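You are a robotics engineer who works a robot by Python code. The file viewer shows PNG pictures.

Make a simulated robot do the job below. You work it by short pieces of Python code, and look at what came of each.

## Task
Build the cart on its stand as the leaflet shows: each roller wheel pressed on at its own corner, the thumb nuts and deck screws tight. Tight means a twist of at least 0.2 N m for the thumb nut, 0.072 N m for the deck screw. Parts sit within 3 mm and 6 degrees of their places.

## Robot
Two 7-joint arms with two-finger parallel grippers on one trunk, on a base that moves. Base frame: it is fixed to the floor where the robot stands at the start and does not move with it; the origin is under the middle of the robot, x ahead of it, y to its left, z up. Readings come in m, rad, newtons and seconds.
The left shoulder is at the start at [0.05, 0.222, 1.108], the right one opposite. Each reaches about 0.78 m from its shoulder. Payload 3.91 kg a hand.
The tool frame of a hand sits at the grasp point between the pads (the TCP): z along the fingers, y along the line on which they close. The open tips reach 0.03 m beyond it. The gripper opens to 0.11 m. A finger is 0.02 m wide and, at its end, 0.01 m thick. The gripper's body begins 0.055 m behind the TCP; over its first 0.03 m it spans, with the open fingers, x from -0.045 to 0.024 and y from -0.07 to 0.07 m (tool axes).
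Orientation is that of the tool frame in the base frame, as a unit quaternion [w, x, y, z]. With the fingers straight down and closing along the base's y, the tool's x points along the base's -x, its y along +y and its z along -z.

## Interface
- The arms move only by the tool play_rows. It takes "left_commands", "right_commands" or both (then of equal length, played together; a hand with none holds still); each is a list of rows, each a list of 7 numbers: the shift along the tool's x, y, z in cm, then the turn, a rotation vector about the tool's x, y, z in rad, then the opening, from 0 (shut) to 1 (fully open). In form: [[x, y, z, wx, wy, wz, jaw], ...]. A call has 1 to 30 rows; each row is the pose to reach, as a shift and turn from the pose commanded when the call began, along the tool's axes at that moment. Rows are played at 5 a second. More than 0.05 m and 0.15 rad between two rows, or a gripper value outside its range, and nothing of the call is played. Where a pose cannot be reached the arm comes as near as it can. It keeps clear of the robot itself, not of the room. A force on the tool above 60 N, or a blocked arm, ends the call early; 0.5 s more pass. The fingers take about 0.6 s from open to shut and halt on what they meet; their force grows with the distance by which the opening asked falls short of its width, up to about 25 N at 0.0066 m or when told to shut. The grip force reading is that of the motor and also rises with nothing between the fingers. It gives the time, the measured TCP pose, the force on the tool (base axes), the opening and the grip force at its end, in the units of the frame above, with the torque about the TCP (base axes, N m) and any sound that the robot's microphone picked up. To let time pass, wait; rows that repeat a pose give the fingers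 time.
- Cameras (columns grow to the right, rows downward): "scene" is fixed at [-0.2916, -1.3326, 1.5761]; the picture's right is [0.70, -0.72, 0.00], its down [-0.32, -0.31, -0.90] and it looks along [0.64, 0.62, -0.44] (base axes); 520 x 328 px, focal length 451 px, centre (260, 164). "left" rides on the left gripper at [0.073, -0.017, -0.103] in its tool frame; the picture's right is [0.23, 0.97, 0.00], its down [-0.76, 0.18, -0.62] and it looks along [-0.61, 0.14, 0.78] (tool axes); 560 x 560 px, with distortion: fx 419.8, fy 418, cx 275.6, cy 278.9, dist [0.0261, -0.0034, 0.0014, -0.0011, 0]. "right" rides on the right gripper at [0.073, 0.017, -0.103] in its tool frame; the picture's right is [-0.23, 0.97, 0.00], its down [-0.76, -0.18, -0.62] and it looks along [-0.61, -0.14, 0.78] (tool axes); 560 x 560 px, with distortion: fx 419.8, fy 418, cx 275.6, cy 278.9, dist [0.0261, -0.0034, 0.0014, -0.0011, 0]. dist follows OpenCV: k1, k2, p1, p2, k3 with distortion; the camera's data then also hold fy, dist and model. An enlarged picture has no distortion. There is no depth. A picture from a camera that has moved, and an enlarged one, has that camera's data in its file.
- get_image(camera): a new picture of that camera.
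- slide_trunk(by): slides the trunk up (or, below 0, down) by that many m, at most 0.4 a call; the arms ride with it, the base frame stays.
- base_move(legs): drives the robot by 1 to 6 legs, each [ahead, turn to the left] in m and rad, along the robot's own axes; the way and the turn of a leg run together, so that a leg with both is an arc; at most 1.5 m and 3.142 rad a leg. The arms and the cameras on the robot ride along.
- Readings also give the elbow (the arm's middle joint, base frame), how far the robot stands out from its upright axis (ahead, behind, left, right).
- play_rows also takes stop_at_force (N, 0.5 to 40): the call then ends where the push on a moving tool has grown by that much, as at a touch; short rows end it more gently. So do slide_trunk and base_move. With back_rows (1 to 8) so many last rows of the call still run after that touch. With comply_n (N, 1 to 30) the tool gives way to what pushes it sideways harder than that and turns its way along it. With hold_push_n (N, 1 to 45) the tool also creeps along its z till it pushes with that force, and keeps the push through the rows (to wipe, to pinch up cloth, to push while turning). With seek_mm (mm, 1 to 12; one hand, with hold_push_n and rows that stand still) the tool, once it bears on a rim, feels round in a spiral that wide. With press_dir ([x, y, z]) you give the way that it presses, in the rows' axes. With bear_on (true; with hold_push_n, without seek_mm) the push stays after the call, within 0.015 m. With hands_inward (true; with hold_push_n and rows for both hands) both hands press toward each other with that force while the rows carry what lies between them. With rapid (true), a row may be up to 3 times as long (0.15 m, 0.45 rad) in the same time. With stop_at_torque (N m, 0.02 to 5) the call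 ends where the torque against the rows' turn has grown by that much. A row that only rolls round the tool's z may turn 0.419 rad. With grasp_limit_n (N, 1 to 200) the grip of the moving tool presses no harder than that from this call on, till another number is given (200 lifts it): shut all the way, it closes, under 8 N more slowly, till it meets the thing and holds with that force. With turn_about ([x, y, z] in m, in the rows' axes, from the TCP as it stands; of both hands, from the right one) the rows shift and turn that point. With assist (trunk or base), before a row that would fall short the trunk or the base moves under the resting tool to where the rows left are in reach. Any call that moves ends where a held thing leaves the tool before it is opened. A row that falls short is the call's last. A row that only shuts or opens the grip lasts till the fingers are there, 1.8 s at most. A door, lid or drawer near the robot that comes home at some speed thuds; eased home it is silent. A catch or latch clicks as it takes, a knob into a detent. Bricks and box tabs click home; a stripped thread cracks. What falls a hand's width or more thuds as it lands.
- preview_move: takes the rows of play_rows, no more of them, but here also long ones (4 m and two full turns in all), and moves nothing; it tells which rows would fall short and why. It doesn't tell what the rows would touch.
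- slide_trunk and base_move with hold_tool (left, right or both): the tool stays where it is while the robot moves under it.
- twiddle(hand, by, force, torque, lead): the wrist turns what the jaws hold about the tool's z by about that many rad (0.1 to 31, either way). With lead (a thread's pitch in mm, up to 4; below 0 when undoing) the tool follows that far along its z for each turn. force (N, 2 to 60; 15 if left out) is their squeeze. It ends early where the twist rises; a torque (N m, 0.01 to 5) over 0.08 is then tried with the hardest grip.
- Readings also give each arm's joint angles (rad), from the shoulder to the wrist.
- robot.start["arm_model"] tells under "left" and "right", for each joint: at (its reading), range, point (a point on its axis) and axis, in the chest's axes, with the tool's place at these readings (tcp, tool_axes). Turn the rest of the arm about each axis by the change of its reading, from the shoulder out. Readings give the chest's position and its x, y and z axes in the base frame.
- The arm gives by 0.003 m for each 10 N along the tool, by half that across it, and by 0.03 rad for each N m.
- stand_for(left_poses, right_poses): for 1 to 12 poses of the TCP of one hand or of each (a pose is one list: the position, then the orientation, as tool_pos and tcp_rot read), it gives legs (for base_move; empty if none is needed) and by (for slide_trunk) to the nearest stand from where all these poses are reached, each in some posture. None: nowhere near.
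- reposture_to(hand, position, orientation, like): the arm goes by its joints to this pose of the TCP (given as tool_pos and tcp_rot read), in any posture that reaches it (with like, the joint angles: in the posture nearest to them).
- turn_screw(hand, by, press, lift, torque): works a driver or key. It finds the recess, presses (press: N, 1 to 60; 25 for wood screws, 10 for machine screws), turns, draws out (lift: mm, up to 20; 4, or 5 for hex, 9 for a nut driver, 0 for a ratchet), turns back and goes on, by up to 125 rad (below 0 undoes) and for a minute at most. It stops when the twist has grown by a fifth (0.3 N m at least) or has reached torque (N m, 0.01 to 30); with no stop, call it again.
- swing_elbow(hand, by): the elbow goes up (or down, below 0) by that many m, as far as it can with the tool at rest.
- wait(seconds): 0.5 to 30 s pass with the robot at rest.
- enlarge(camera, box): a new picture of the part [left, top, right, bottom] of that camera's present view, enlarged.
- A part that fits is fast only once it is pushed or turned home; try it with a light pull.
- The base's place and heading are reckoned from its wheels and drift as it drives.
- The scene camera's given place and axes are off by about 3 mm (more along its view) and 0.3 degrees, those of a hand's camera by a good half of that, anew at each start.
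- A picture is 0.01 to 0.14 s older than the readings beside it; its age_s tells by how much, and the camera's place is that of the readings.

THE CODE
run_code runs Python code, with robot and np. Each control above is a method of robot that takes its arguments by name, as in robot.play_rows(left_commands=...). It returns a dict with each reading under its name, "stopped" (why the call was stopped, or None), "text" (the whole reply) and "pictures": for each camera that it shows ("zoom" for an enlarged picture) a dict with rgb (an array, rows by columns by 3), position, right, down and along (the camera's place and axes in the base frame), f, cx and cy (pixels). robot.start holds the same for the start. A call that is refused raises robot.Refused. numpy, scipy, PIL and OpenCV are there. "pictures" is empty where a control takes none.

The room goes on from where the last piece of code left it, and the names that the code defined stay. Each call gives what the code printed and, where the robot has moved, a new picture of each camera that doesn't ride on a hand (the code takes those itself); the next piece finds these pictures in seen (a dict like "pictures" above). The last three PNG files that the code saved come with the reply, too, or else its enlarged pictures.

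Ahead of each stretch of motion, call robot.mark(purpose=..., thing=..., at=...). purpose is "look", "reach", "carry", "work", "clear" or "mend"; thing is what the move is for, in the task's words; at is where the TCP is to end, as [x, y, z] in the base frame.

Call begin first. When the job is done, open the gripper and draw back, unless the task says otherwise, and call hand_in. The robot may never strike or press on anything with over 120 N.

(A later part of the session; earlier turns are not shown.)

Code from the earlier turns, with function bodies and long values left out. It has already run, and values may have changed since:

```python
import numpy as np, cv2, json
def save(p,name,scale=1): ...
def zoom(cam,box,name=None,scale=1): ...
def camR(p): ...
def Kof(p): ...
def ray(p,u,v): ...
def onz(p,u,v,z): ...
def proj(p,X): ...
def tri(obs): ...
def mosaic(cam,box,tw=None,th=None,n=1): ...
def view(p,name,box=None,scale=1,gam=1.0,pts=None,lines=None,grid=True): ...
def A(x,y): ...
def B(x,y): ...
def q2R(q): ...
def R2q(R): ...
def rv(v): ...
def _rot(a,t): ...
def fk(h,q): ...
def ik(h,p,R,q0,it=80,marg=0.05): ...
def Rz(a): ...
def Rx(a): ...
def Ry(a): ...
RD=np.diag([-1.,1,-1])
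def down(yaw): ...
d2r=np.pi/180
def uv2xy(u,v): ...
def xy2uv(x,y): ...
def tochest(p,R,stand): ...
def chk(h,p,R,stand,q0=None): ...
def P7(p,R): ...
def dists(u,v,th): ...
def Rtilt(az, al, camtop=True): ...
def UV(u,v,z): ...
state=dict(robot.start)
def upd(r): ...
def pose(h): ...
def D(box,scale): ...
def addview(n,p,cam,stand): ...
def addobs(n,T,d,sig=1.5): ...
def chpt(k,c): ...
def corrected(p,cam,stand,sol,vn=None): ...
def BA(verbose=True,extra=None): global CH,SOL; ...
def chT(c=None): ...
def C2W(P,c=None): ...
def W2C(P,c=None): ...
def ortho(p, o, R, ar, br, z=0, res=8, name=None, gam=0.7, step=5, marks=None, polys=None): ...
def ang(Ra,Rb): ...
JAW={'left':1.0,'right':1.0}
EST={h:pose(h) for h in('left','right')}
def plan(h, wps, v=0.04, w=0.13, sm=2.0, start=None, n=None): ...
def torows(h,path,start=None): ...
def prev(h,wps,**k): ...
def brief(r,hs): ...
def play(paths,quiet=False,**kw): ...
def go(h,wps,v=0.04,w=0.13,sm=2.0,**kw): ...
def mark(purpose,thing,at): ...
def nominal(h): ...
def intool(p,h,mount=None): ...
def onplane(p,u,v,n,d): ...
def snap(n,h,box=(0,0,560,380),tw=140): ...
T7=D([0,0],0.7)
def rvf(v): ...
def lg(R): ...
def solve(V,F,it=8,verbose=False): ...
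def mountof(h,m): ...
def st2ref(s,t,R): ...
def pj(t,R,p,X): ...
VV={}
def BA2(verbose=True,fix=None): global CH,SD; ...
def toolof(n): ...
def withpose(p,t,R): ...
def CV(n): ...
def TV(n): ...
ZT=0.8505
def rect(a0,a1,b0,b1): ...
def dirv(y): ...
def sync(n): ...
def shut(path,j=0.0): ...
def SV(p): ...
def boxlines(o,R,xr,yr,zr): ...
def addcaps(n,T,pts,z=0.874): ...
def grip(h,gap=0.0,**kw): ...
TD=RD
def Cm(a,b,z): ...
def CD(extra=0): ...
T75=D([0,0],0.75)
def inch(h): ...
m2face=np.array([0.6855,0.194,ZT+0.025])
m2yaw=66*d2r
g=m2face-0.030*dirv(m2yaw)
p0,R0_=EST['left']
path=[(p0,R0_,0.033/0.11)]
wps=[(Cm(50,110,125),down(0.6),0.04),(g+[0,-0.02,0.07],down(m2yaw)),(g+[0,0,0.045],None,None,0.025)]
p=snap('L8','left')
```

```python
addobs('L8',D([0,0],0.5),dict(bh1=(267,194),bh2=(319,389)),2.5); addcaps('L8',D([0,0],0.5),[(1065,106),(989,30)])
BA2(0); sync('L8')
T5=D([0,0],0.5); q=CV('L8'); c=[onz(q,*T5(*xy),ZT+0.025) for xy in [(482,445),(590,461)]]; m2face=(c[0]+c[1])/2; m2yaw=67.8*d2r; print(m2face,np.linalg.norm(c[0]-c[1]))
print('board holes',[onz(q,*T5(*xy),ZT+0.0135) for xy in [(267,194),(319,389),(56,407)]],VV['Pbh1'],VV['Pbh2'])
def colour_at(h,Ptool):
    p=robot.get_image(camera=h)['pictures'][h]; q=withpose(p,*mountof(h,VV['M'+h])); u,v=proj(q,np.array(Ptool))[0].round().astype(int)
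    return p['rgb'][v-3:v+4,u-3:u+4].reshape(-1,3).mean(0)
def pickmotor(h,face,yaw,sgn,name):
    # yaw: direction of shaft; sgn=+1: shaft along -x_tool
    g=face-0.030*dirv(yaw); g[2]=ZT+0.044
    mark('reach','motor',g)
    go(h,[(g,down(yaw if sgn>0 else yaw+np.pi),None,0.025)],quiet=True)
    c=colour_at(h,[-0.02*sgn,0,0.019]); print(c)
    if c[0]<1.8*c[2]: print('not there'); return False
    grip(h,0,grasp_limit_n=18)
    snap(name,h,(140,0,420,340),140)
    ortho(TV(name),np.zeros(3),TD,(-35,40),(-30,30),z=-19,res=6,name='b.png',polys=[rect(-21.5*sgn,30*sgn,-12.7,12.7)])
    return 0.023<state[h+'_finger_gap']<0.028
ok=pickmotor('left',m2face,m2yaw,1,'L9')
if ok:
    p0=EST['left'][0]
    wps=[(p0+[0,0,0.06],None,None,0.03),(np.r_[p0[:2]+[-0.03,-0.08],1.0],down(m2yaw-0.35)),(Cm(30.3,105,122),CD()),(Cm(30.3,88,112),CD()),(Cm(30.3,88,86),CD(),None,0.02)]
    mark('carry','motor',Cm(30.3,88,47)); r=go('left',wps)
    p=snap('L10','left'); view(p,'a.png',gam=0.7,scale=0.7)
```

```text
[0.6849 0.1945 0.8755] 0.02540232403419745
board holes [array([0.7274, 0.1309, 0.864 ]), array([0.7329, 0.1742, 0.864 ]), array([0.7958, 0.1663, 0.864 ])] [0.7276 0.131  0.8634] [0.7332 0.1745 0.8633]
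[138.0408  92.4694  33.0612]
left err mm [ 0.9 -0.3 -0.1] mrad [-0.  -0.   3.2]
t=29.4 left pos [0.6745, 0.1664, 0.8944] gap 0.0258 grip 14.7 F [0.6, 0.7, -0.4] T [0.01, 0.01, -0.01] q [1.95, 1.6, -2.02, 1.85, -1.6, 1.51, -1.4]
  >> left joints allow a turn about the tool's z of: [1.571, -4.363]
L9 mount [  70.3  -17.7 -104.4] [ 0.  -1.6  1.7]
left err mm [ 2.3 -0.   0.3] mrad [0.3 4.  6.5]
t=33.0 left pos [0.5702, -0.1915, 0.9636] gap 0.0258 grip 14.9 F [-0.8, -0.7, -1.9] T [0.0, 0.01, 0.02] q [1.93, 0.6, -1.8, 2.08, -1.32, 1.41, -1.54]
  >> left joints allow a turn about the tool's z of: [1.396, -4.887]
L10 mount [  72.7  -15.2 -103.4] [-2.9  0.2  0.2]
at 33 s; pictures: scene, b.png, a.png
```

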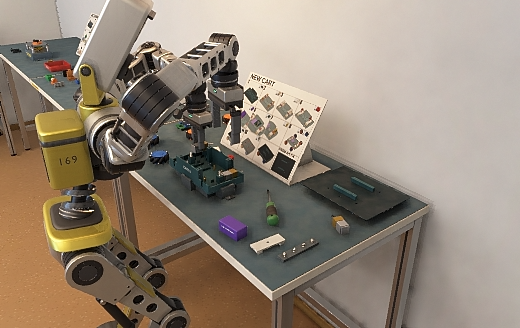

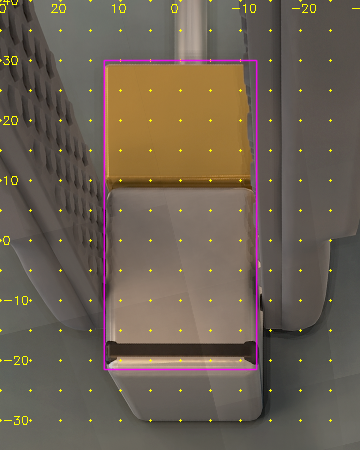

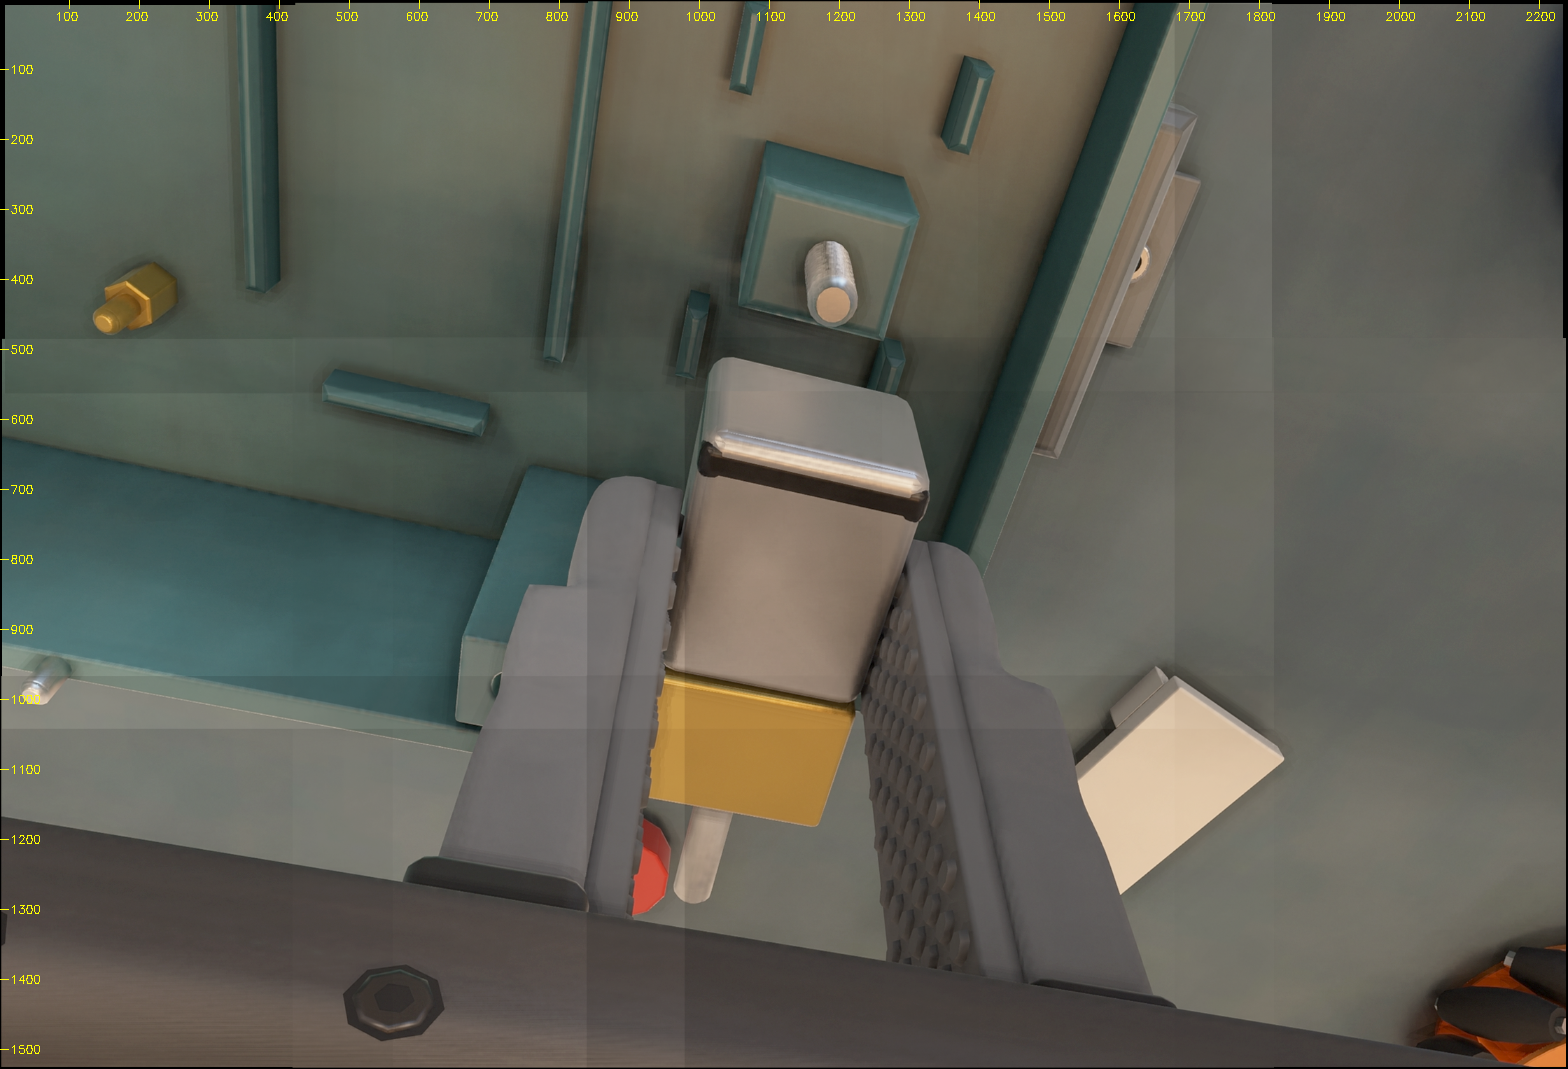

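```python
addobs('L10',T7,dict(studL=(833,304),brassFL=(105,320),pinF=(32,696),b1a=(1284,759)),1.8)
BA2(0); sync('L10'); inch('left')
def lower(h,a,b,z0,z1,yaw=0,f=5,thing='motor'):
    mark('carry',thing,Cm(a,b,z1)); r=go(h,[(Cm(a,b,z0),CD(yaw)),(Cm(a,b,z1),CD(yaw))],v=0.005,sm=1,stop_at_force=f); inch(h); return r
r=lower('left',31.0,88,77,45)
p=snap('L11','left'); view(p,'a.png',[500,0,1800,1400],gam=0.7,scale=0.5)
S2=SV(mosaic('scene',[180,105,266,159])); view(S2,'b.png',[150,20,400,180],4)
```

```text
tool in chassis [31.51 88.67 85.63] rot deg [0.02 0.13 0.36]
left err mm [-0.6  0.2  4.6] mrad [-4.4 -5.7 -3.5]
STOPPED stopped in row 10 (left hand): the force on the tool changed by as much as was asked; the commanded pose now lies on the row's line, as far along as the tool got
t=35.6 left pos [0.5681, -0.1913, 0.927] gap 0.0258 grip 14.8 F [0.0, 0.0, 1.9] T [0.05, -0.02, 0.05] q [1.86, 0.6, -1.85, 2.1, -1.43, 1.35, -1.51]
  >> left joints allow a turn about the tool's z of: [1.396, -4.887] | stopped in row 10 (left hand): the force on the tool changed by as much as was asked; the commanded pose now lies on the row's line, as far along as the tool got
tool in chassis [30.38 88.14 49.56] rot deg [-0.21 -0.36 -0.2 ]
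L11 mount [  71.4  -17.5 -104.2] [ 2.4  1.6 -0.8]
at 36 s; pictures: scene, a.png, b.png
```

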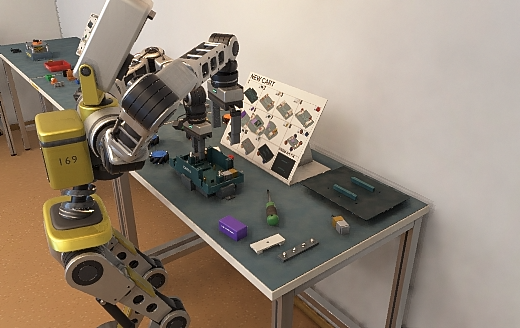

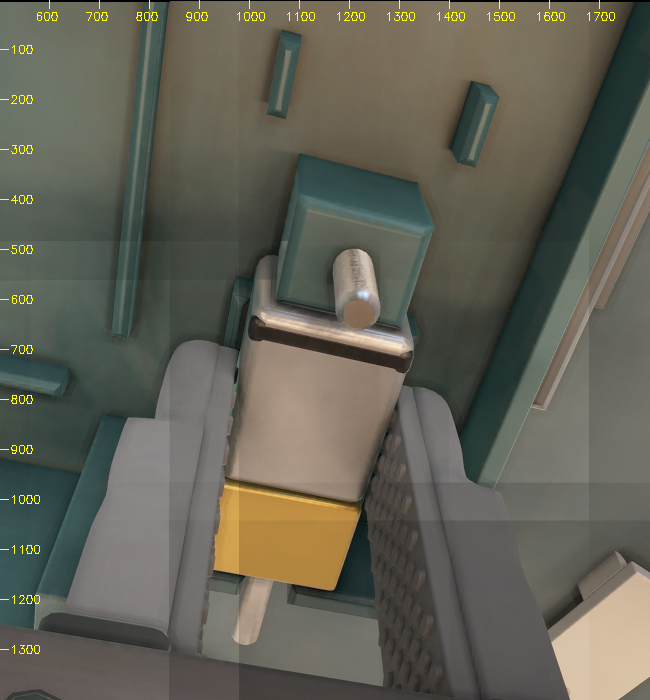

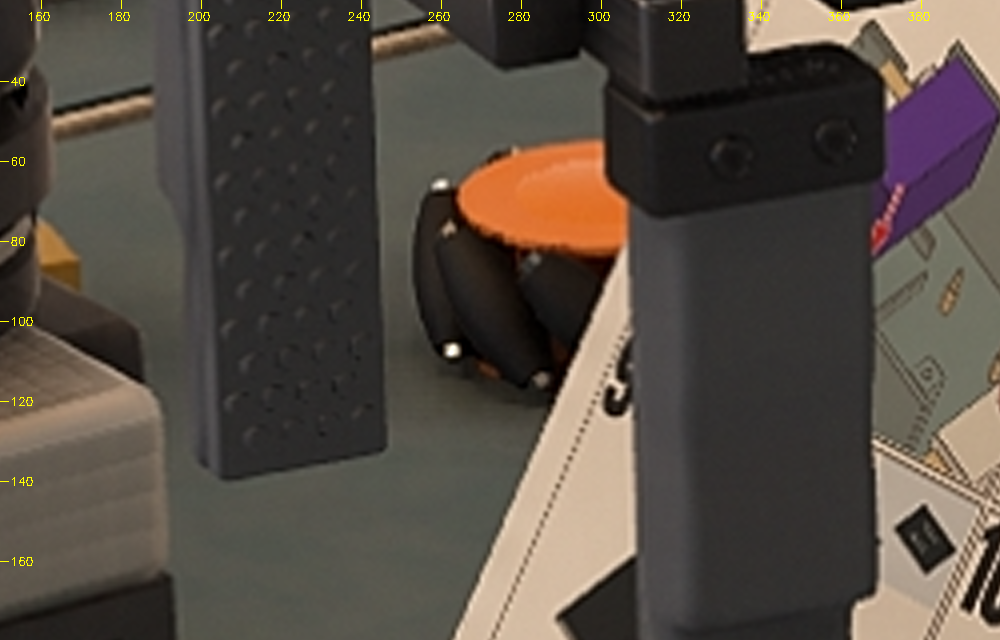

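```python
addobs('L11',D([500,0],0.5),dict(studL=(360,311)),2.5); BA2(0); sync('L11'); inch('left')
q=CV('S0')
c=[onz(q,*B(x,y),ZT+zz) for x,y,zz in [(1155,124,.025),(1234,113,.025),(1165,204,0),(1242,192,0),(1123,81,.025),(1196,72,.025)]]; print(np.array(c))
m3face=(c[0]+c[1]+c[2]+c[3])/4; m3face[2]=ZT+.025; d=(c[0]+c[1]-c[4]-c[5]); m3yaw=np.arctan2(d[1],d[0]); print(m3face,m3yaw/d2r,np.linalg.norm(d)/2)
print('or2',onz(q,*B(1447,92),ZT+0.028),onz(q,*B(1520,88),ZT+0.028))
g=m3face-0.030*dirv(m3yaw); g[2]=ZT+0.044
p0,R0_=EST['left']
wps=[(p0+[0,0,0.07],None,0.033),(np.r_[0.66,-0.06,1.0],down(0.5),0.04),(g+[-0.02,-0.02,0.07],down(m3yaw+np.pi)),(g+[0,0,0.045],None,None,0.025),(g,None)]
prev('left',wps);
```

```text
tool in chassis [30.29 87.66 49.69] rot deg [-0.18 -0.3  -0.15]
[[0.8346 0.1301 0.8755]
 [0.8591 0.1199 0.8755]
 [0.8315 0.1233 0.8505]
 [0.856  0.1139 0.8505]
 [0.8519 0.1686 0.8755]
 [0.8743 0.1583 0.8755]]
[0.8453 0.1218 0.8755] -112.9359744485244 0.04176434772815417
or2 [0.9158 0.0796 0.8785] [0.9352 0.0656 0.8785]
18 rows: every row is in reach
at 36 s; pictures: scene
```

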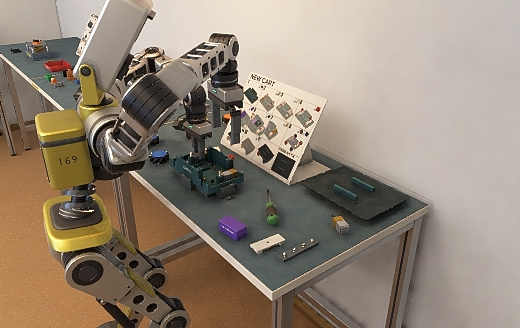

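```python
def release(h,gap,dz,thing):
    p0,R0_=EST[h]; mark('clear',thing,p0+[0,0,dz]); JAW[h]=gap/0.11
    return [(p0,R0_,gap/0.11)]
def leave(h,gap,dz,wps,thing,nthing,at,**k):
    # open, rise and flow on to the next reach
    pre=release(h,gap,dz,thing); play({h:pre},quiet=True)
    mark('reach',nthing,at)
    return go(h,[(EST[h][0]+[0,0,dz],None,None,0.035)]+wps,**k)
r=leave('left',0.033,0.075,[(np.r_[0.66,-0.06,1.0],down(0.5),0.04),(g+[-0.02,-0.02,0.07],down(m3yaw+np.pi)),(g+[0,0,0.045],None,None,0.025)],'motor','motor',g)
p=snap('L12','left'); view(p,'a.png',gam=0.75,scale=0.5)
ortho(CV('L12'),m3face,Rz(m3yaw),(-62,45),(-30,30),res=8,name='b.png',polys=[rect(-51.5,0,-12.7,12.7)]);
```

```text
left err mm [-0.3  0.7 -1.6] mrad [1.1 5.5 1.6]
t=40.2 left pos [0.8567, 0.1501, 0.9379] gap 0.041 grip 0.0 F [0.1, -0.4, 0.3] T [0.03, -0.02, -0.01] q [1.78, 0.92, -1.95, 0.81, -1.34, 1.51, -1.8]
  >> left joints allow a turn about the tool's z of: [1.222, -4.887]
L12 mount [  72.1  -19.3 -104.5] [ 0.6  0.3 -0.9]
at 40 s; pictures: scene, a.png, b.png
```

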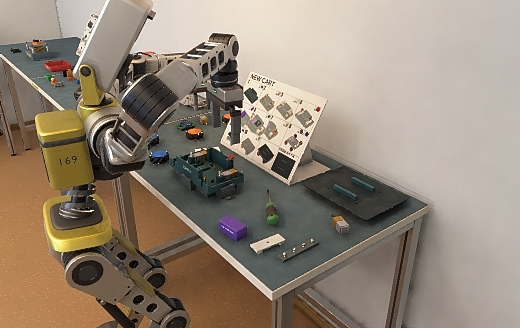

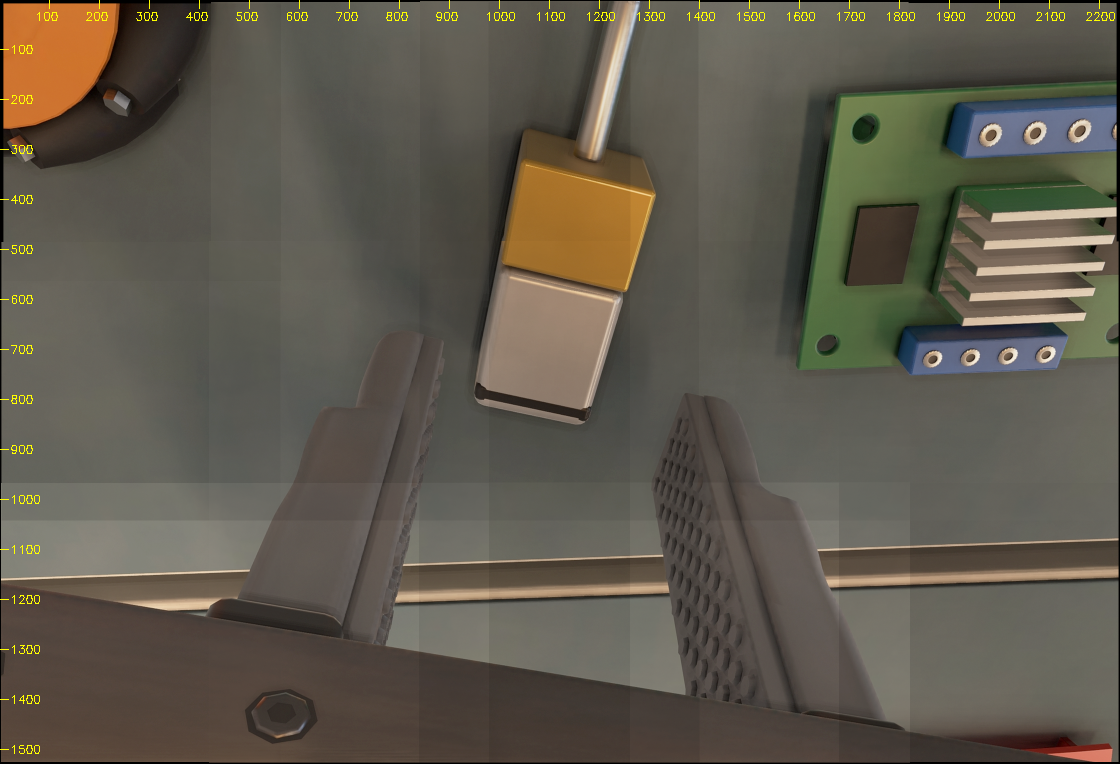

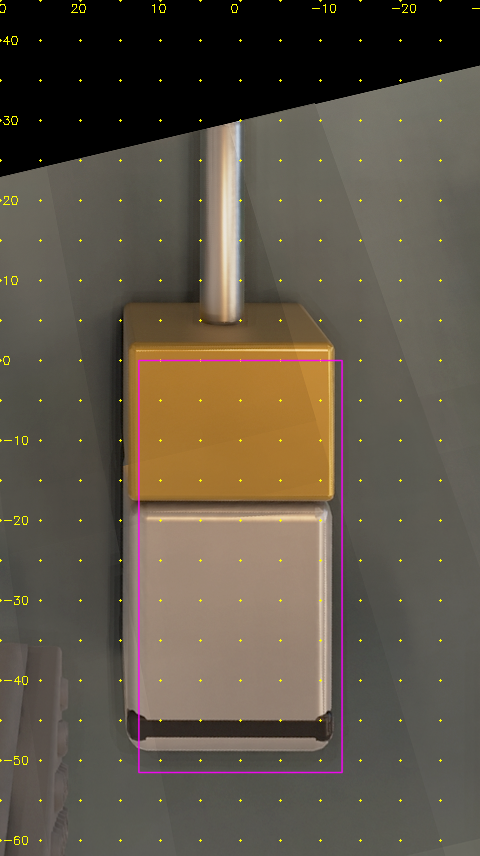

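```python
q=CV('L12'); m3face=m3face+Rz(m3yaw)@[0.002,0.0011,0]; sync('L12')
addobs('L12',T5,dict(bh3=(866,128),bh4=(827,344)),2.5); addobs('L8',T5,dict(bh4=(56,407)),2.5); addobs('S0',B,dict(bh3=(1066,199),bh4=(996,159)),1.5)
print('or2 caps',[onz(q,*T5(*xy),0.874) for xy in [(120,103),(22,152)]])
ok=pickmotor('left',m3face,m3yaw,-1,'L13')
if ok:
    p0=EST['left'][0]
    wps=[(p0+[-0.005,0,0.06],None,None,0.03),(np.r_[p0[:2]+[-0.09,-0.05],1.0],down(0.9)),(Cm(-25,105,124),CD()),(Cm(-30.3,88,112),CD()),(Cm(-30.3,88,86),CD(),None,0.02)]
    pr=prev('left',wps)
    if pr.get('every row is in reach') is not None:
        mark('carry','motor',Cm(-30.3,88,47)); r=go('left',wps)
        p=snap('L14','left'); view(p,'a.png',gam=0.7,scale=0.7)
    else: print(pr)
```

```text
or2 caps [array([0.9254, 0.0939, 0.874 ]), array([0.9468, 0.0983, 0.874 ])]
[155.3469  95.7959  28.0612]
left err mm [-2.2  0.9 -1.6] mrad [-4.4 -0.5 -5.6]
t=42.2 left pos [0.855, 0.148, 0.8929] gap 0.0257 grip 14.6 F [-0.7, 0.5, 0.6] T [0.01, 0.05, -0.02] q [1.69, 0.93, -1.94, 0.83, -1.33, 1.41, -1.8]
  >> left joints allow a turn about the tool's z of: [1.222, -4.887]
L13 mount [  71.5  -18.2 -104.5] [-1.9 -0.6 -1.6]
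18 rows: every row is in reach
left err mm [-1.4  1.  -1.2] mrad [ 1.9 -2.1 -1.5]
t=46.3 left pos [0.5065, -0.1827, 0.9622] gap 0.0257 grip 15.3 F [-0.7, -0.8, -1.0] T [0.0, -0.03, -0.04] q [1.96, 0.58, -1.78, 2.29, -1.31, 1.37, -1.31]
  >> left joints allow a turn about the tool's z of: [1.745, -5.061]
L14 mount [  72.4  -16.7 -103.1] [-1.  -0.  -1.2]
at 46 s; pictures: scene, b.png, a.png
```

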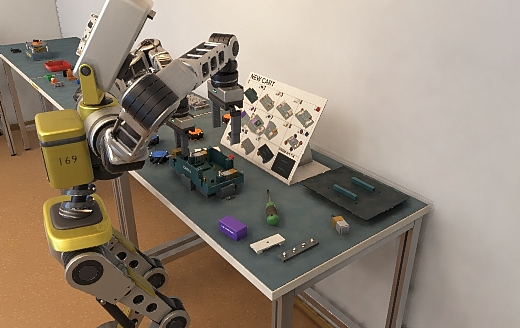

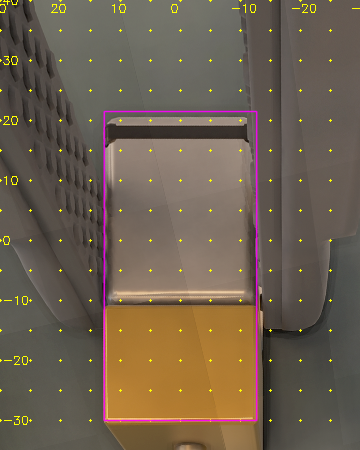

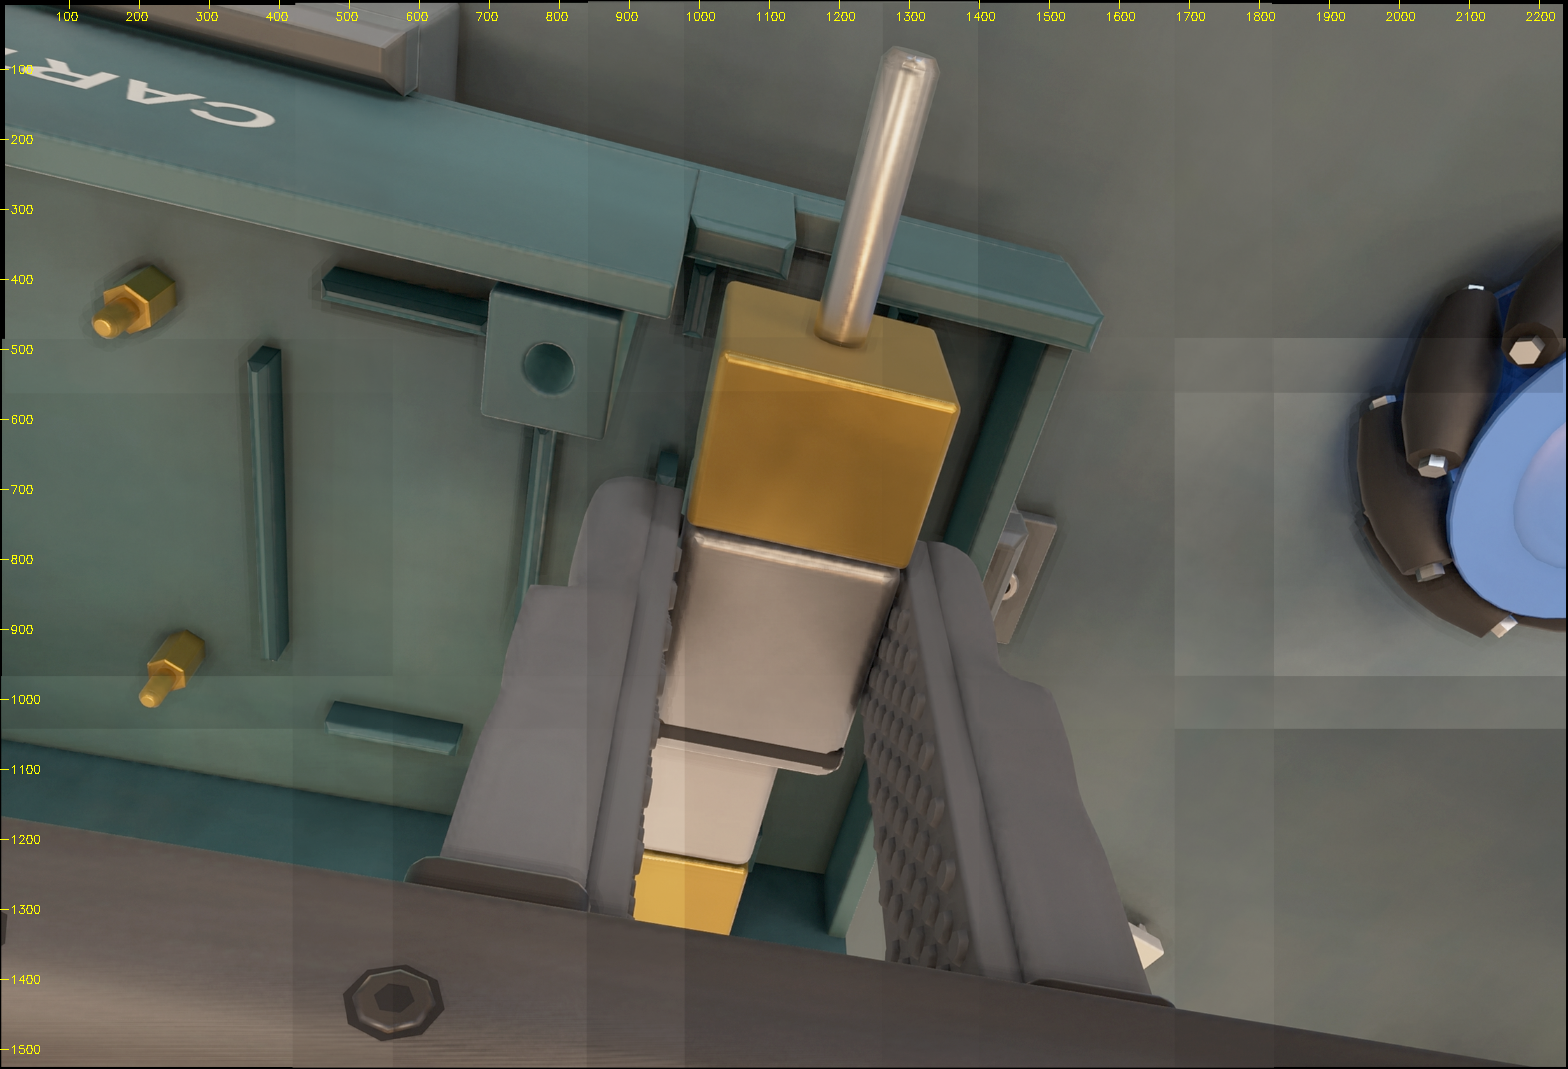

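```python
addobs('L14',T7,dict(postNL=(548,368),brassNL=(104,326),brassFL=(149,700),cNL=(1064,258),b1a=(1163,952)),1.8); addcaps('L14',T7,[(1526,351),(1433,467),(1430,572)])
BA2(0); sync('L14'); inch('left')
r=lower('left',-29.9,88,77,45)
p=snap('L15','left'); view(p,'a.png',[0,0,1800,1400],gam=0.7,scale=0.5)
```

```text
tool in chassis [-32.48  88.61  84.81] rot deg [ 0.07 -0.18 -0.08]
left err mm [ 1.6 -0.6  3.3] mrad [-5.9  2.4 -1.5]
STOPPED stopped in row 10 (left hand): the force on the tool changed by as much as was asked; the commanded pose now lies on the row's line, as far along as the tool got
t=49.0 left pos [0.51, -0.1842, 0.9256] gap 0.0257 grip 14.8 F [-0.2, -1.1, 0.1] T [0.02, 0.0, -0.01] q [1.88, 0.57, -1.85, 2.29, -1.44, 1.32, -1.3]
  >> left joints allow a turn about the tool's z of: [1.571, -4.363] | stopped in row 10 (left hand): the force on the tool changed by as much as was asked; the commanded pose now lies on the row's line, as far along as the tool got
tool in chassis [-28.2   87.65  48.26] rot deg [-0.35  0.09 -0.08]
L15 mount [  72.   -17.2 -103.8] [ 1.2  0.4 -0.1]
at 49 s; pictures: scene, a.png
```

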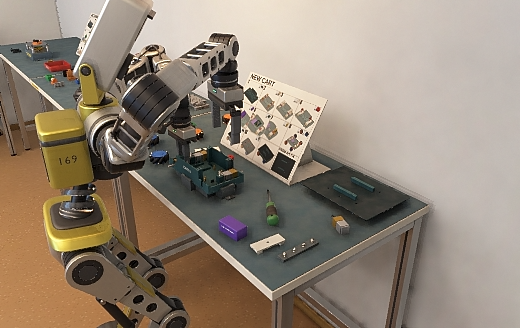

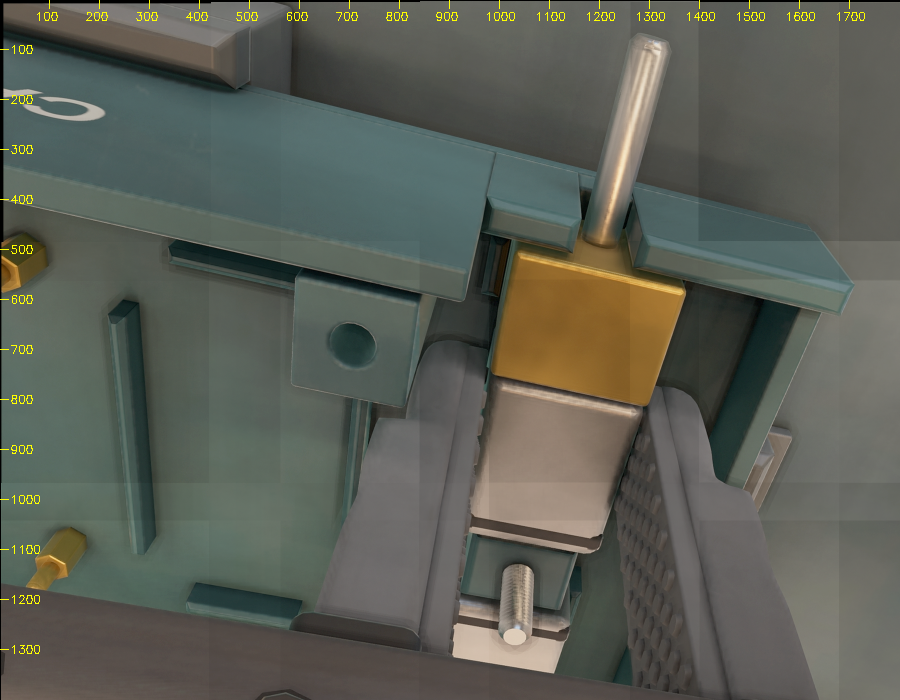

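```python
addobs('L15',T5,dict(postNL=(351,345),studL=(514,636),cNL=(812,228)),2.5); BA2(1); sync('L15'); inch('left')
q=CV('R1'); Tc=D([600,950],0.9)
c=[onz(q,*Tc(*xy),ZT+.025) for xy in [(311,814),(330,892),(246,897),(228,819)]]; print(np.array(c))
m4face=(c[0]+c[1])/2; e=c[1]-c[0]; m4yaw=np.arctan2(e[1],e[0])+np.pi/2; print(m4face,m4yaw/d2r)
print({k:VV['P'+k] for k in('b1a','b1b','b2a','b2b','b2c','b2d','bar2','nut2','nut1','bh1','bh2','bh3','bh4')})
b1c=onz(CV('L1'),*D([1500,100],1)(811,538),VV['Pb1a'][2]); e=VV['Pb1b']-VV['Pb1a']; b1yaw=np.arctan2(e[1],e[0]); print(b1c,b1yaw/d2r)
ortho(CV('L1'),b1c,Rz(b1yaw),(-55,55),(-25,25),res=6,name='a.png')
g4=m4face-0.030*dirv(m4yaw); g4[2]=ZT+0.044
EST['right']=toolof('R1')
wps=[(g4+[-0.02,0.02,0.09],down(m4yaw+np.pi),0.04),(g4+[0,0,0.045],None),(g4,None),(g4+[-0.03,0.03,0.09],None),(Cm(-30,-100,120),CD()),(Cm(-30,-88,47),CD())]
prev('right',wps);
```

```text
cost 163.5 factors 211
scene [ 5.01 -0.75  8.6  -4.51 -9.35 -8.09] +- [1.6 1.8 2.4 1.2 1.  1.3]
ch [ 526.9  -274.78  877.63 -126.68] +- [0.3 0.2 0.7 1. ]
dims [ 53.99  58.    57.59  88.05  44.72  64.07  64.64  31.99  -5.96 -50.02  21.44  65.64 125.22] +- [0.1 0.1 0.3 0.1 0.3 0.2 0.3 0.1 0.1 0.1 0.3 0.2 0.2]
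fing [ 9.68 55.6  29.94] +- [0.1 0.2 0.3]
Mleft [-0.99 -0.24  0.34 -0.83 -0.97 -1.06] +- [0.3 0.2 0.5 1.2 1.2 0.9]
Gleft [-0.87 -0.2  -0.59  0.52 -0.42 -0.43] +- [0.2 0.2 0.2 0.7 0.7 0.7]
Mright [-2.09  0.32  0.94 -1.46 -1.73  4.83] +- [0.4 0.3 0.6 1.8 1.8 1.1]
Gright [-0.21  0.15  0.56 -0.24 -0.26  0.43] +- [0.5 0.5 0.5 1.4 1.4 1.3]
S0 [ 1.91 12.37 12.46] +- [0.7 0.6 1.4]
S1 [-0.  0. -0.] +- [0. 0. 0.]
tool in chassis [-28.97  88.28  47.64] rot deg [-0.35  0.13 -0.04]
[[ 0.6138 -0.7285  0.8755]
 [ 0.6365 -0.7393  0.8755]
 [ 0.6276 -0.7573  0.8755]
 [ 0.6053 -0.7457  0.8755]]
[ 0.6251 -0.7339  0.8755] 64.41038108265421
{'b1a': array([ 0.6398, -0.0713,  0.861 ]), 'b1b': array([ 0.7188, -0.1139,  0.8598]), 'b2a': array([ 0.3772, -0.6425,  0.86  ]), 'b2b': array([ 0.3704, -0.675 ,  0.8594]), 'b2c': array([ 0.4577, -0.6928,  0.8609]), 'b2d': array([ 0.4647, -0.6612,  0.8603]), 'bar2': array([ 0.4174, -0.6677,  0.8606]), 'nut2': array([ 0.6888, -0.2155,  0.863 ]), 'nut1': array([0.4725, 0.1189, 0.8633]), 'bh1': array([0.7279, 0.1309, 0.8635]), 'bh2': array([0.7335, 0.1745, 0.8634]), 'bh3': array([0.7919, 0.123 , 0.8634]), 'bh4': array([0.7975, 0.1671, 0.8626])}
[ 0.6712 -0.1071  0.861 ] -28.337325863163723
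37 rows: right hand would fall short: row 29, 30 (row 29: joint 1, 2 at its end (1 is at the shoulder); short by 0.007 m and 0.0 rad; another posture of the arm reaches the last pose; with assist the robot looks for a place from which the rows are in reach)
at 49 s; pictures: scene, a.png
```

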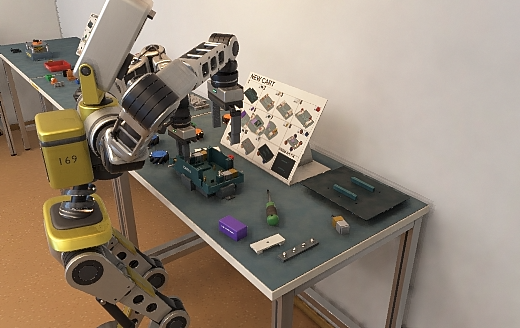

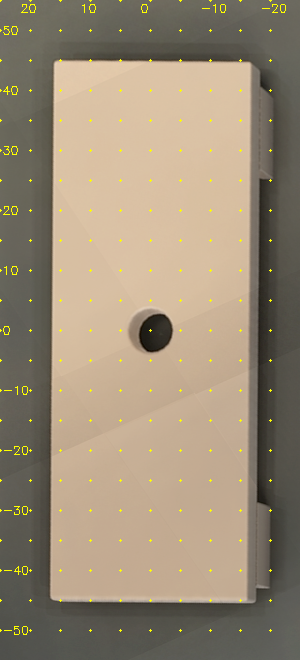

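```python
def standnow():
    x,y,th=state['robot x, y, heading']; c=state['chest position']; ax=np.array(state['chest axes']); return (c[0],c[1],np.arctan2(ax[0][1],ax[0][0]),c[2])
def fkw(h,q):
    x,y,th,z=standnow(); t,R,Ps,As=fk(h,q); Q=Rz(th); o=np.array([x,y,z]); return Q@t+o,Q@R,Ps@Q.T+o
tgt=g4+[-0.015,0.015,0.13]; Rt_=down(m4yaw+np.pi)
q1,e,Ps=chk('right',tgt,Rt_,standnow(),q0=[1.8,1.0,-1.8,1.0,-1.4,1.6,-1.3]); print(q1,e)
q0=np.array(state['right_joint angles'])
for s in np.linspace(0,1,9):
    t,R,Ps=fkw('right',q0+(q1-q0)*s); print(round(s,2),t,'z',np.round(R[:,2],2),'elbow',np.round(Ps[3],2))
```

```text
[ 1.9375  0.7993 -1.9253  0.8936 -1.3203  1.6628 -1.3695] 1.6498869096045653e-05
0.0 [ 0.4087 -0.5248  1.1571] z [ 0.  0. -1.] elbow [ 0.14 -0.63  1.3 ]
0.12 [ 0.4025 -0.6068  1.1631] z [ 0.17  0.14 -0.98] elbow [ 0.1  -0.65  1.26]
0.25 [ 0.3958 -0.6748  1.1365] z [ 0.29  0.27 -0.92] elbow [ 0.08 -0.67  1.2 ]
0.38 [ 0.4063 -0.7174  1.0863] z [ 0.35  0.38 -0.85] elbow [ 0.09 -0.68  1.15]
0.5 [ 0.4389 -0.732   1.0309] z [ 0.34  0.47 -0.81] elbow [ 0.13 -0.7   1.11]
0.62 [ 0.4852 -0.7263  0.9872] z [ 0.27  0.51 -0.82] elbow [ 0.18 -0.7   1.09]
0.75 [ 0.5326 -0.7165  0.9657] z [ 0.16  0.46 -0.88] elbow [ 0.24 -0.7   1.1 ]
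0.88 [ 0.5718 -0.7202  0.9745] z [ 0.06  0.29 -0.96] elbow [ 0.29 -0.68  1.13]
1.0 [ 0.5972 -0.746   1.0245] z [ 0. -0. -1.] elbow [ 0.32 -0.66  1.18]
at 49 s; pictures: none, as the robot has not moved
```

```python
gb=b1c.copy(); gb[2]=0.8605+0.024
r=leave('left',0.033,0.075,[(np.r_[0.60,-0.13,1.0],down(-0.35),0.046),(gb+[0,0,0.075],down(b1yaw)),(gb+[0,0,0.05],None,None,0.025)],'motor','clamp bar',gb)
mark('reach','motor',g4)
r=upd(robot.reposture_to(hand='right',position=[float(v) for v in tgt],orientation=R2q(Rt_),like=[float(v) for v in q1])); brief(r,['right']); EST['right']=pose('right')
p=snap('R2','right'); view(p,'a.png',gam=0.75,scale=0.6)
p=snap('L16','left'); view(p,'b.png',gam=0.75,scale=0.6)
```

```text
left err mm [ 1.5 -2.1 -0. ] mrad [ 5.8 -1.5 -0.7]
t=51.9 left pos [0.6727, -0.1092, 0.9345] gap 0.0458 grip 0.1 F [0.2, -0.4, 0.2] T [0.02, 0.02, -0.02] q [1.81, 0.86, -1.83, 1.88, -1.45, 1.46, -2.33]
  >> left joints allow a turn about the tool's z of: [0.524, -5.411]
t=56.3 right pos [0.5987, -0.7457, 1.025] gap 0.1102 grip 0.0 F [-0.8, 0.4, 0.3] T [0.0, 0.02, 0.01] q [1.92, 0.8, -1.88, 0.88, -1.35, 1.68, -1.37]
R2 mount [  72.4   16.5 -102.6] [-3.  -0.7 -1.5]
L16 mount [  72.8  -14.9 -105.1] [-0.1 -2.6  1. ]
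at 56 s; pictures: scene, a.png, b.png
```

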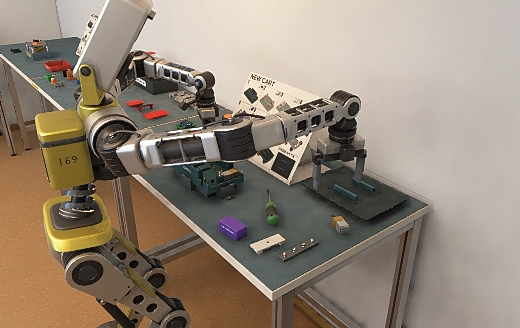

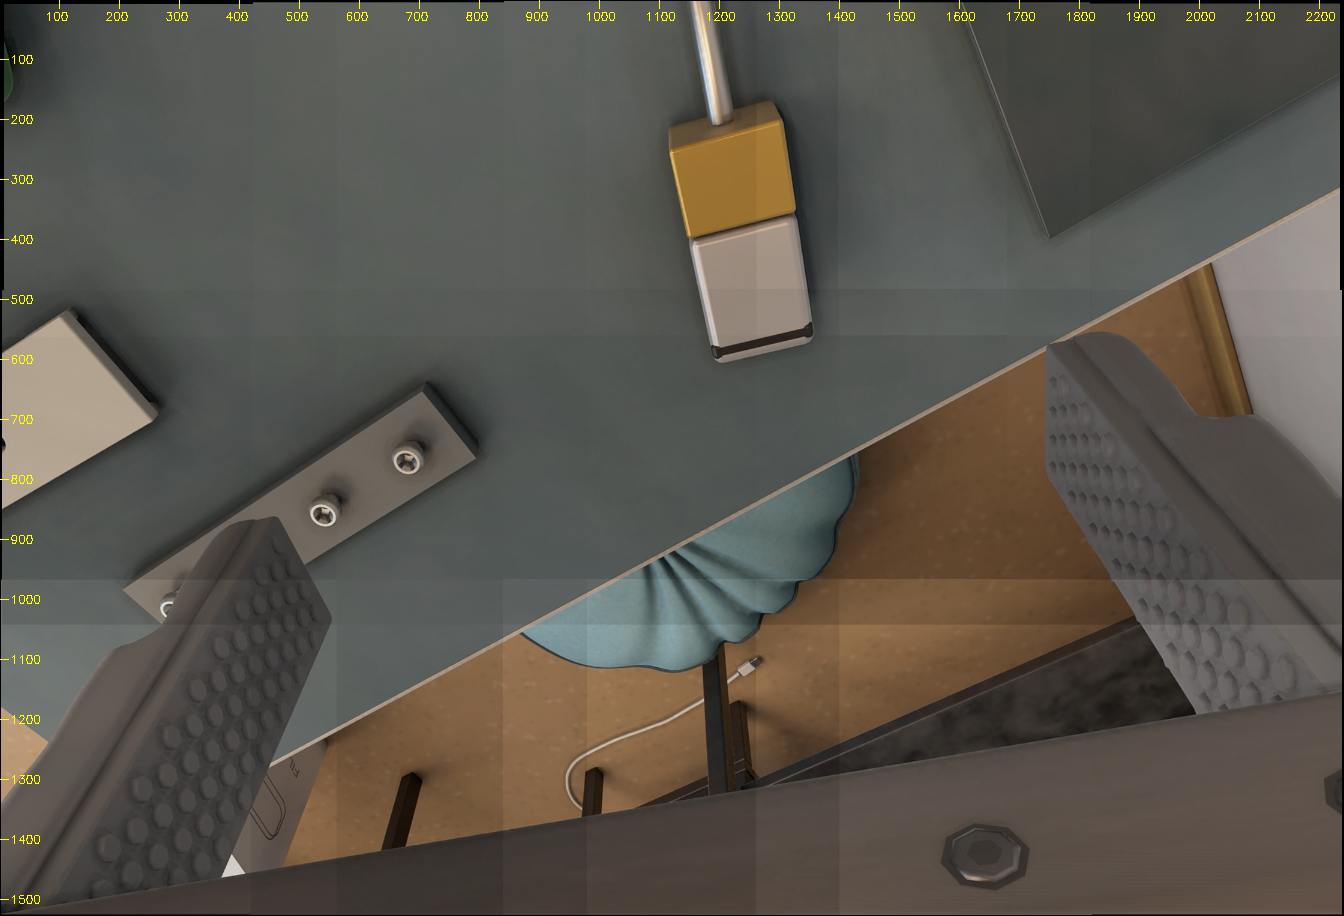

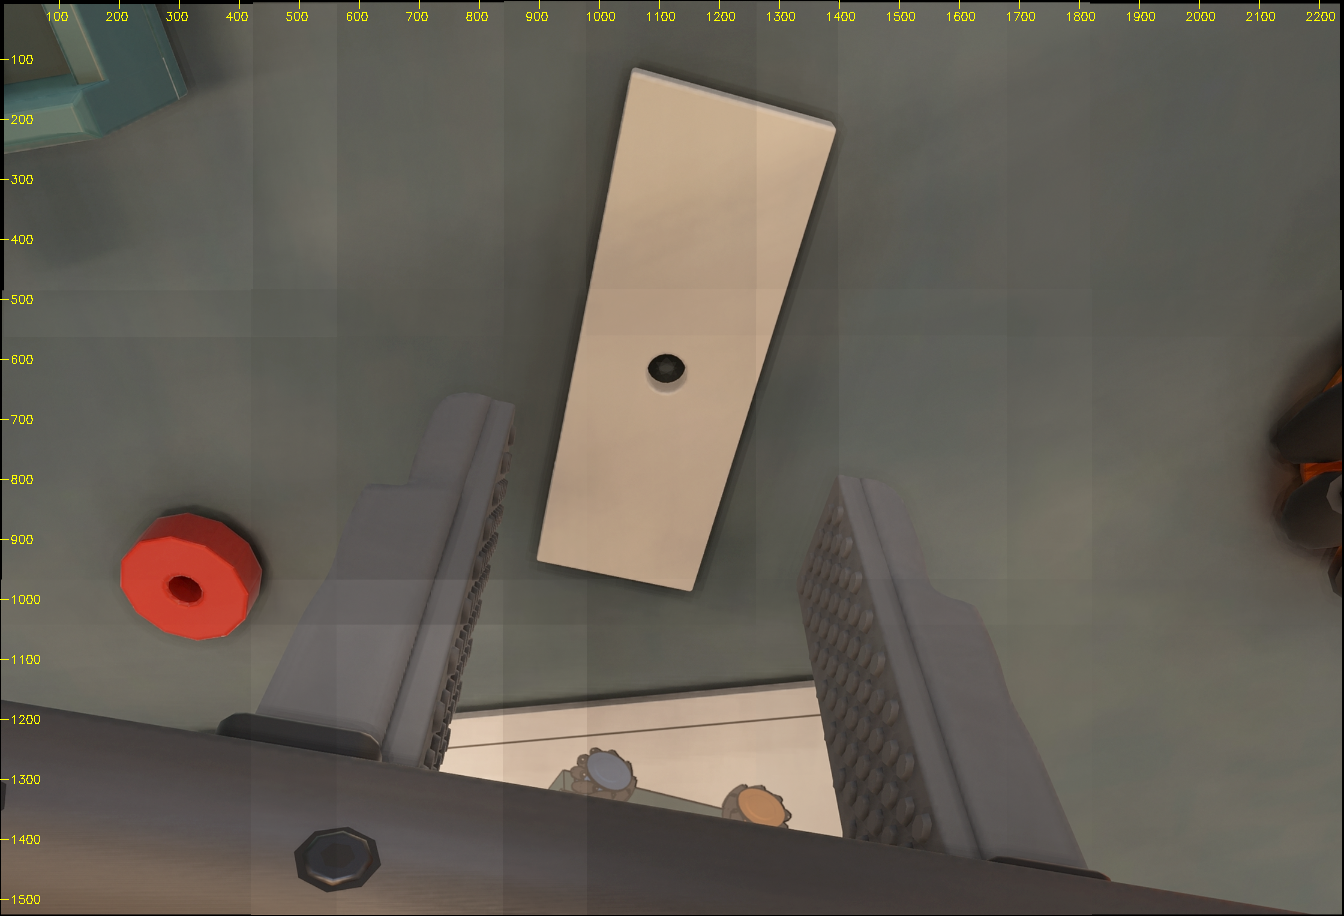

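```python
T6=D([0,0],0.6)
addobs('R2',T6,dict(s4=(407,461),s3=(323,515),rkc=(477,457),rka=(122,590),b2d=(68,316),b2c=(157,419),deckNR=(1050,237),m4a=(670,152),m4b=(782,118)),2); addobs('S0',None,dict(deckNR=(1550,728)),1.3)
addobs('R1',Tc,dict(m4a=(311,814),m4b=(330,892)),2)
addobs('L16',T6,dict(nut2=(185,589),b1a=(836,129),b1b=(692,590),cFL=(187,95),bar1=(666,373)),2); addobs('L1',D([1500,100],1),dict(bar1=(811,538)),1.5)
BA2(1); sync('R2'); sync('L16')
print({k:VV['P'+k] for k in('m4a','m4b','bar1','b1a','b1b','nut2','deckNR','deckNL','s3','s4')})
q=CV('R2'); c=[onz(q,*T6(*xy),ZT+.025) for xy in [(670,152),(782,118),(712,358),(814,335)]]; m4face=(c[0]+c[1])/2; d=c[0]+c[1]-c[2]-c[3]; m4yaw=np.arctan2(d[1],d[0]); print(m4face,m4yaw/d2r)
ortho(CV('R2'),m4face,Rz(m4yaw),(-62,35),(-30,30),res=6,name='a.png',polys=[rect(-51,0,-12.7,12.7)]);
```

```text
cost 194.2 factors 231
scene [ 5.33 -1.06  6.43 -4.83 -9.24 -7.95] +- [1.4 1.7 1.9 1.1 0.9 1.2]
ch [ 526.98 -275.    877.69 -127.13] +- [0.2 0.2 0.6 0.9]
dims [ 54.06  58.05  57.41  88.13  44.5   64.13  64.46  32.02  -5.97 -50.07  21.2   65.89 125.2 ] +- [0.1 0.1 0.3 0.1 0.3 0.1 0.3 0.1 0.1 0.1 0.3 0.1 0.2]
fing [ 9.69 55.65 29.96] +- [0.1 0.2 0.3]
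Mleft [-0.96 -0.25  0.26 -0.7  -1.11 -0.94] +- [0.3 0.2 0.5 1.2 1.2 0.9]
Gleft [-0.81 -0.02 -0.68  0.48 -0.51 -0.36] +- [0.2 0.2 0.2 0.6 0.6 0.6]
Mright [-2.12  0.56  0.77 -1.   -3.23  4.71] +- [0.3 0.3 0.5 1.7 1.6 1.1]
Gright [-0.3   0.23  0.66 -0.7  -0.39  0.03] +- [0.4 0.5 0.5 1.2 1.2 1.2]
S0 [ 1.99 12.51 12.73] +- [0.7 0.6 1.4]
S1 [-0.  0. -0.] +- [0. 0. 0.]
{'m4a': array([ 0.6145, -0.73  ,  0.8746]), 'm4b': array([ 0.638 , -0.7407,  0.8738]), 'bar1': array([ 0.6714, -0.1071,  0.8605]), 'b1a': array([ 0.6401, -0.0711,  0.8606]), 'b1b': array([ 0.7189, -0.1141,  0.8601]), 'nut2': array([ 0.6892, -0.2156,  0.8625]), 'deckNR': array([ 0.6733, -0.8026,  0.872 ]), 'deckNL': array([ 0.7076, -0.5357,  0.8705]), 's3': array([ 0.4732, -0.7427,  0.8643]), 's4': array([ 0.5052, -0.7467,  0.8641])}
[ 0.6263 -0.7351  0.8755] 64.05338770001308
at 56 s; pictures: a.png
```

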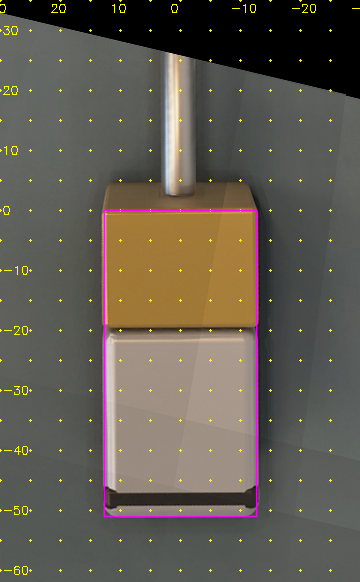

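```python
def pickmotor(h,face,yaw,sgn,name,pre=None):
    g=face-0.030*dirv(yaw); g[2]=ZT+0.044; R=down(yaw if sgn>0 else yaw+np.pi)
    mark('reach','motor',g)
    go(h,([(g+[0,0,0.055],R,0.04,0.03)] if pre else [])+[(g,R,None,0.025)],quiet=True)
    c=colour_at(h,[-0.02*sgn,0,0.019]); print(c)
    if c[0]<1.8*c[2]: print('not there'); return False
    grip(h,0,grasp_limit_n=18)
    snap(name,h,(140,0,420,340),140)
    ortho(TV(name),np.zeros(3),TD,(-35,40),(-30,30),z=-19,res=6,name='b.png',polys=[rect(-21*sgn,30*sgn,-12.7,12.7)])
    return 0.023<state[h+'_finger_gap']<0.028
def okprev(h,wps,**k):
    r=prev(h,wps,**k); return r['text'].startswith('every row is in reach')
ok=pickmotor('right',m4face,m4yaw,-1,'R3',pre=True)
if ok:
    p0=EST['right'][0]
    wps=[(p0+[0,0.005,0.06],None,None,0.03),(np.r_[p0[:2]+[-0.04,0.09],1.0],down(-1.55)),(Cm(-28,-110,124),CD()),(Cm(-30,-88,112),CD()),(Cm(-30,-88,86),CD(),None,0.02)]
    if okprev('right',wps):
        mark('carry','motor',Cm(-30,-88,47)); r=go('right',wps)
        p=snap('R4','right'); view(p,'a.png',gam=0.7,scale=0.7)
```

```text
[149.     101.1633  34.6939]
right err mm [-1.6 -0.7 -0.3] mrad [-0.4  4.5  3.7]
t=58.9 right pos [0.6116, -0.7628, 0.8942] gap 0.0256 grip 14.3 F [-0.2, -0.4, -1.0] T [0.02, -0.02, -0.03] q [1.64, 0.75, -1.87, 0.75, -1.35, 1.44, -1.45]
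  >> right joints allow a turn about the tool's z of: [4.538, -1.571]
R3 mount [  71.8   17.3 -103.8] [-0.  -1.5  1.7]
21 rows: every row is in reach
right err mm [-3.2 -1.1 -1.4] mrad [-9.7  4.6  5. ]
t=63.6 right pos [0.4829, -0.3596, 0.9623] gap 0.0256 grip 15.1 F [0.1, 0.3, -1.9] T [-0.04, 0.0, 0.02] q [1.88, 0.6, -1.73, 2.18, -1.35, 1.45, -1.78]
  >> right joints allow a turn about the tool's z of: [5.411, -1.222]
R4 mount [  70.3   16.5 -103.3] [ 1.3 -0.8  1.6]
at 64 s; pictures: scene, b.png, a.png
```

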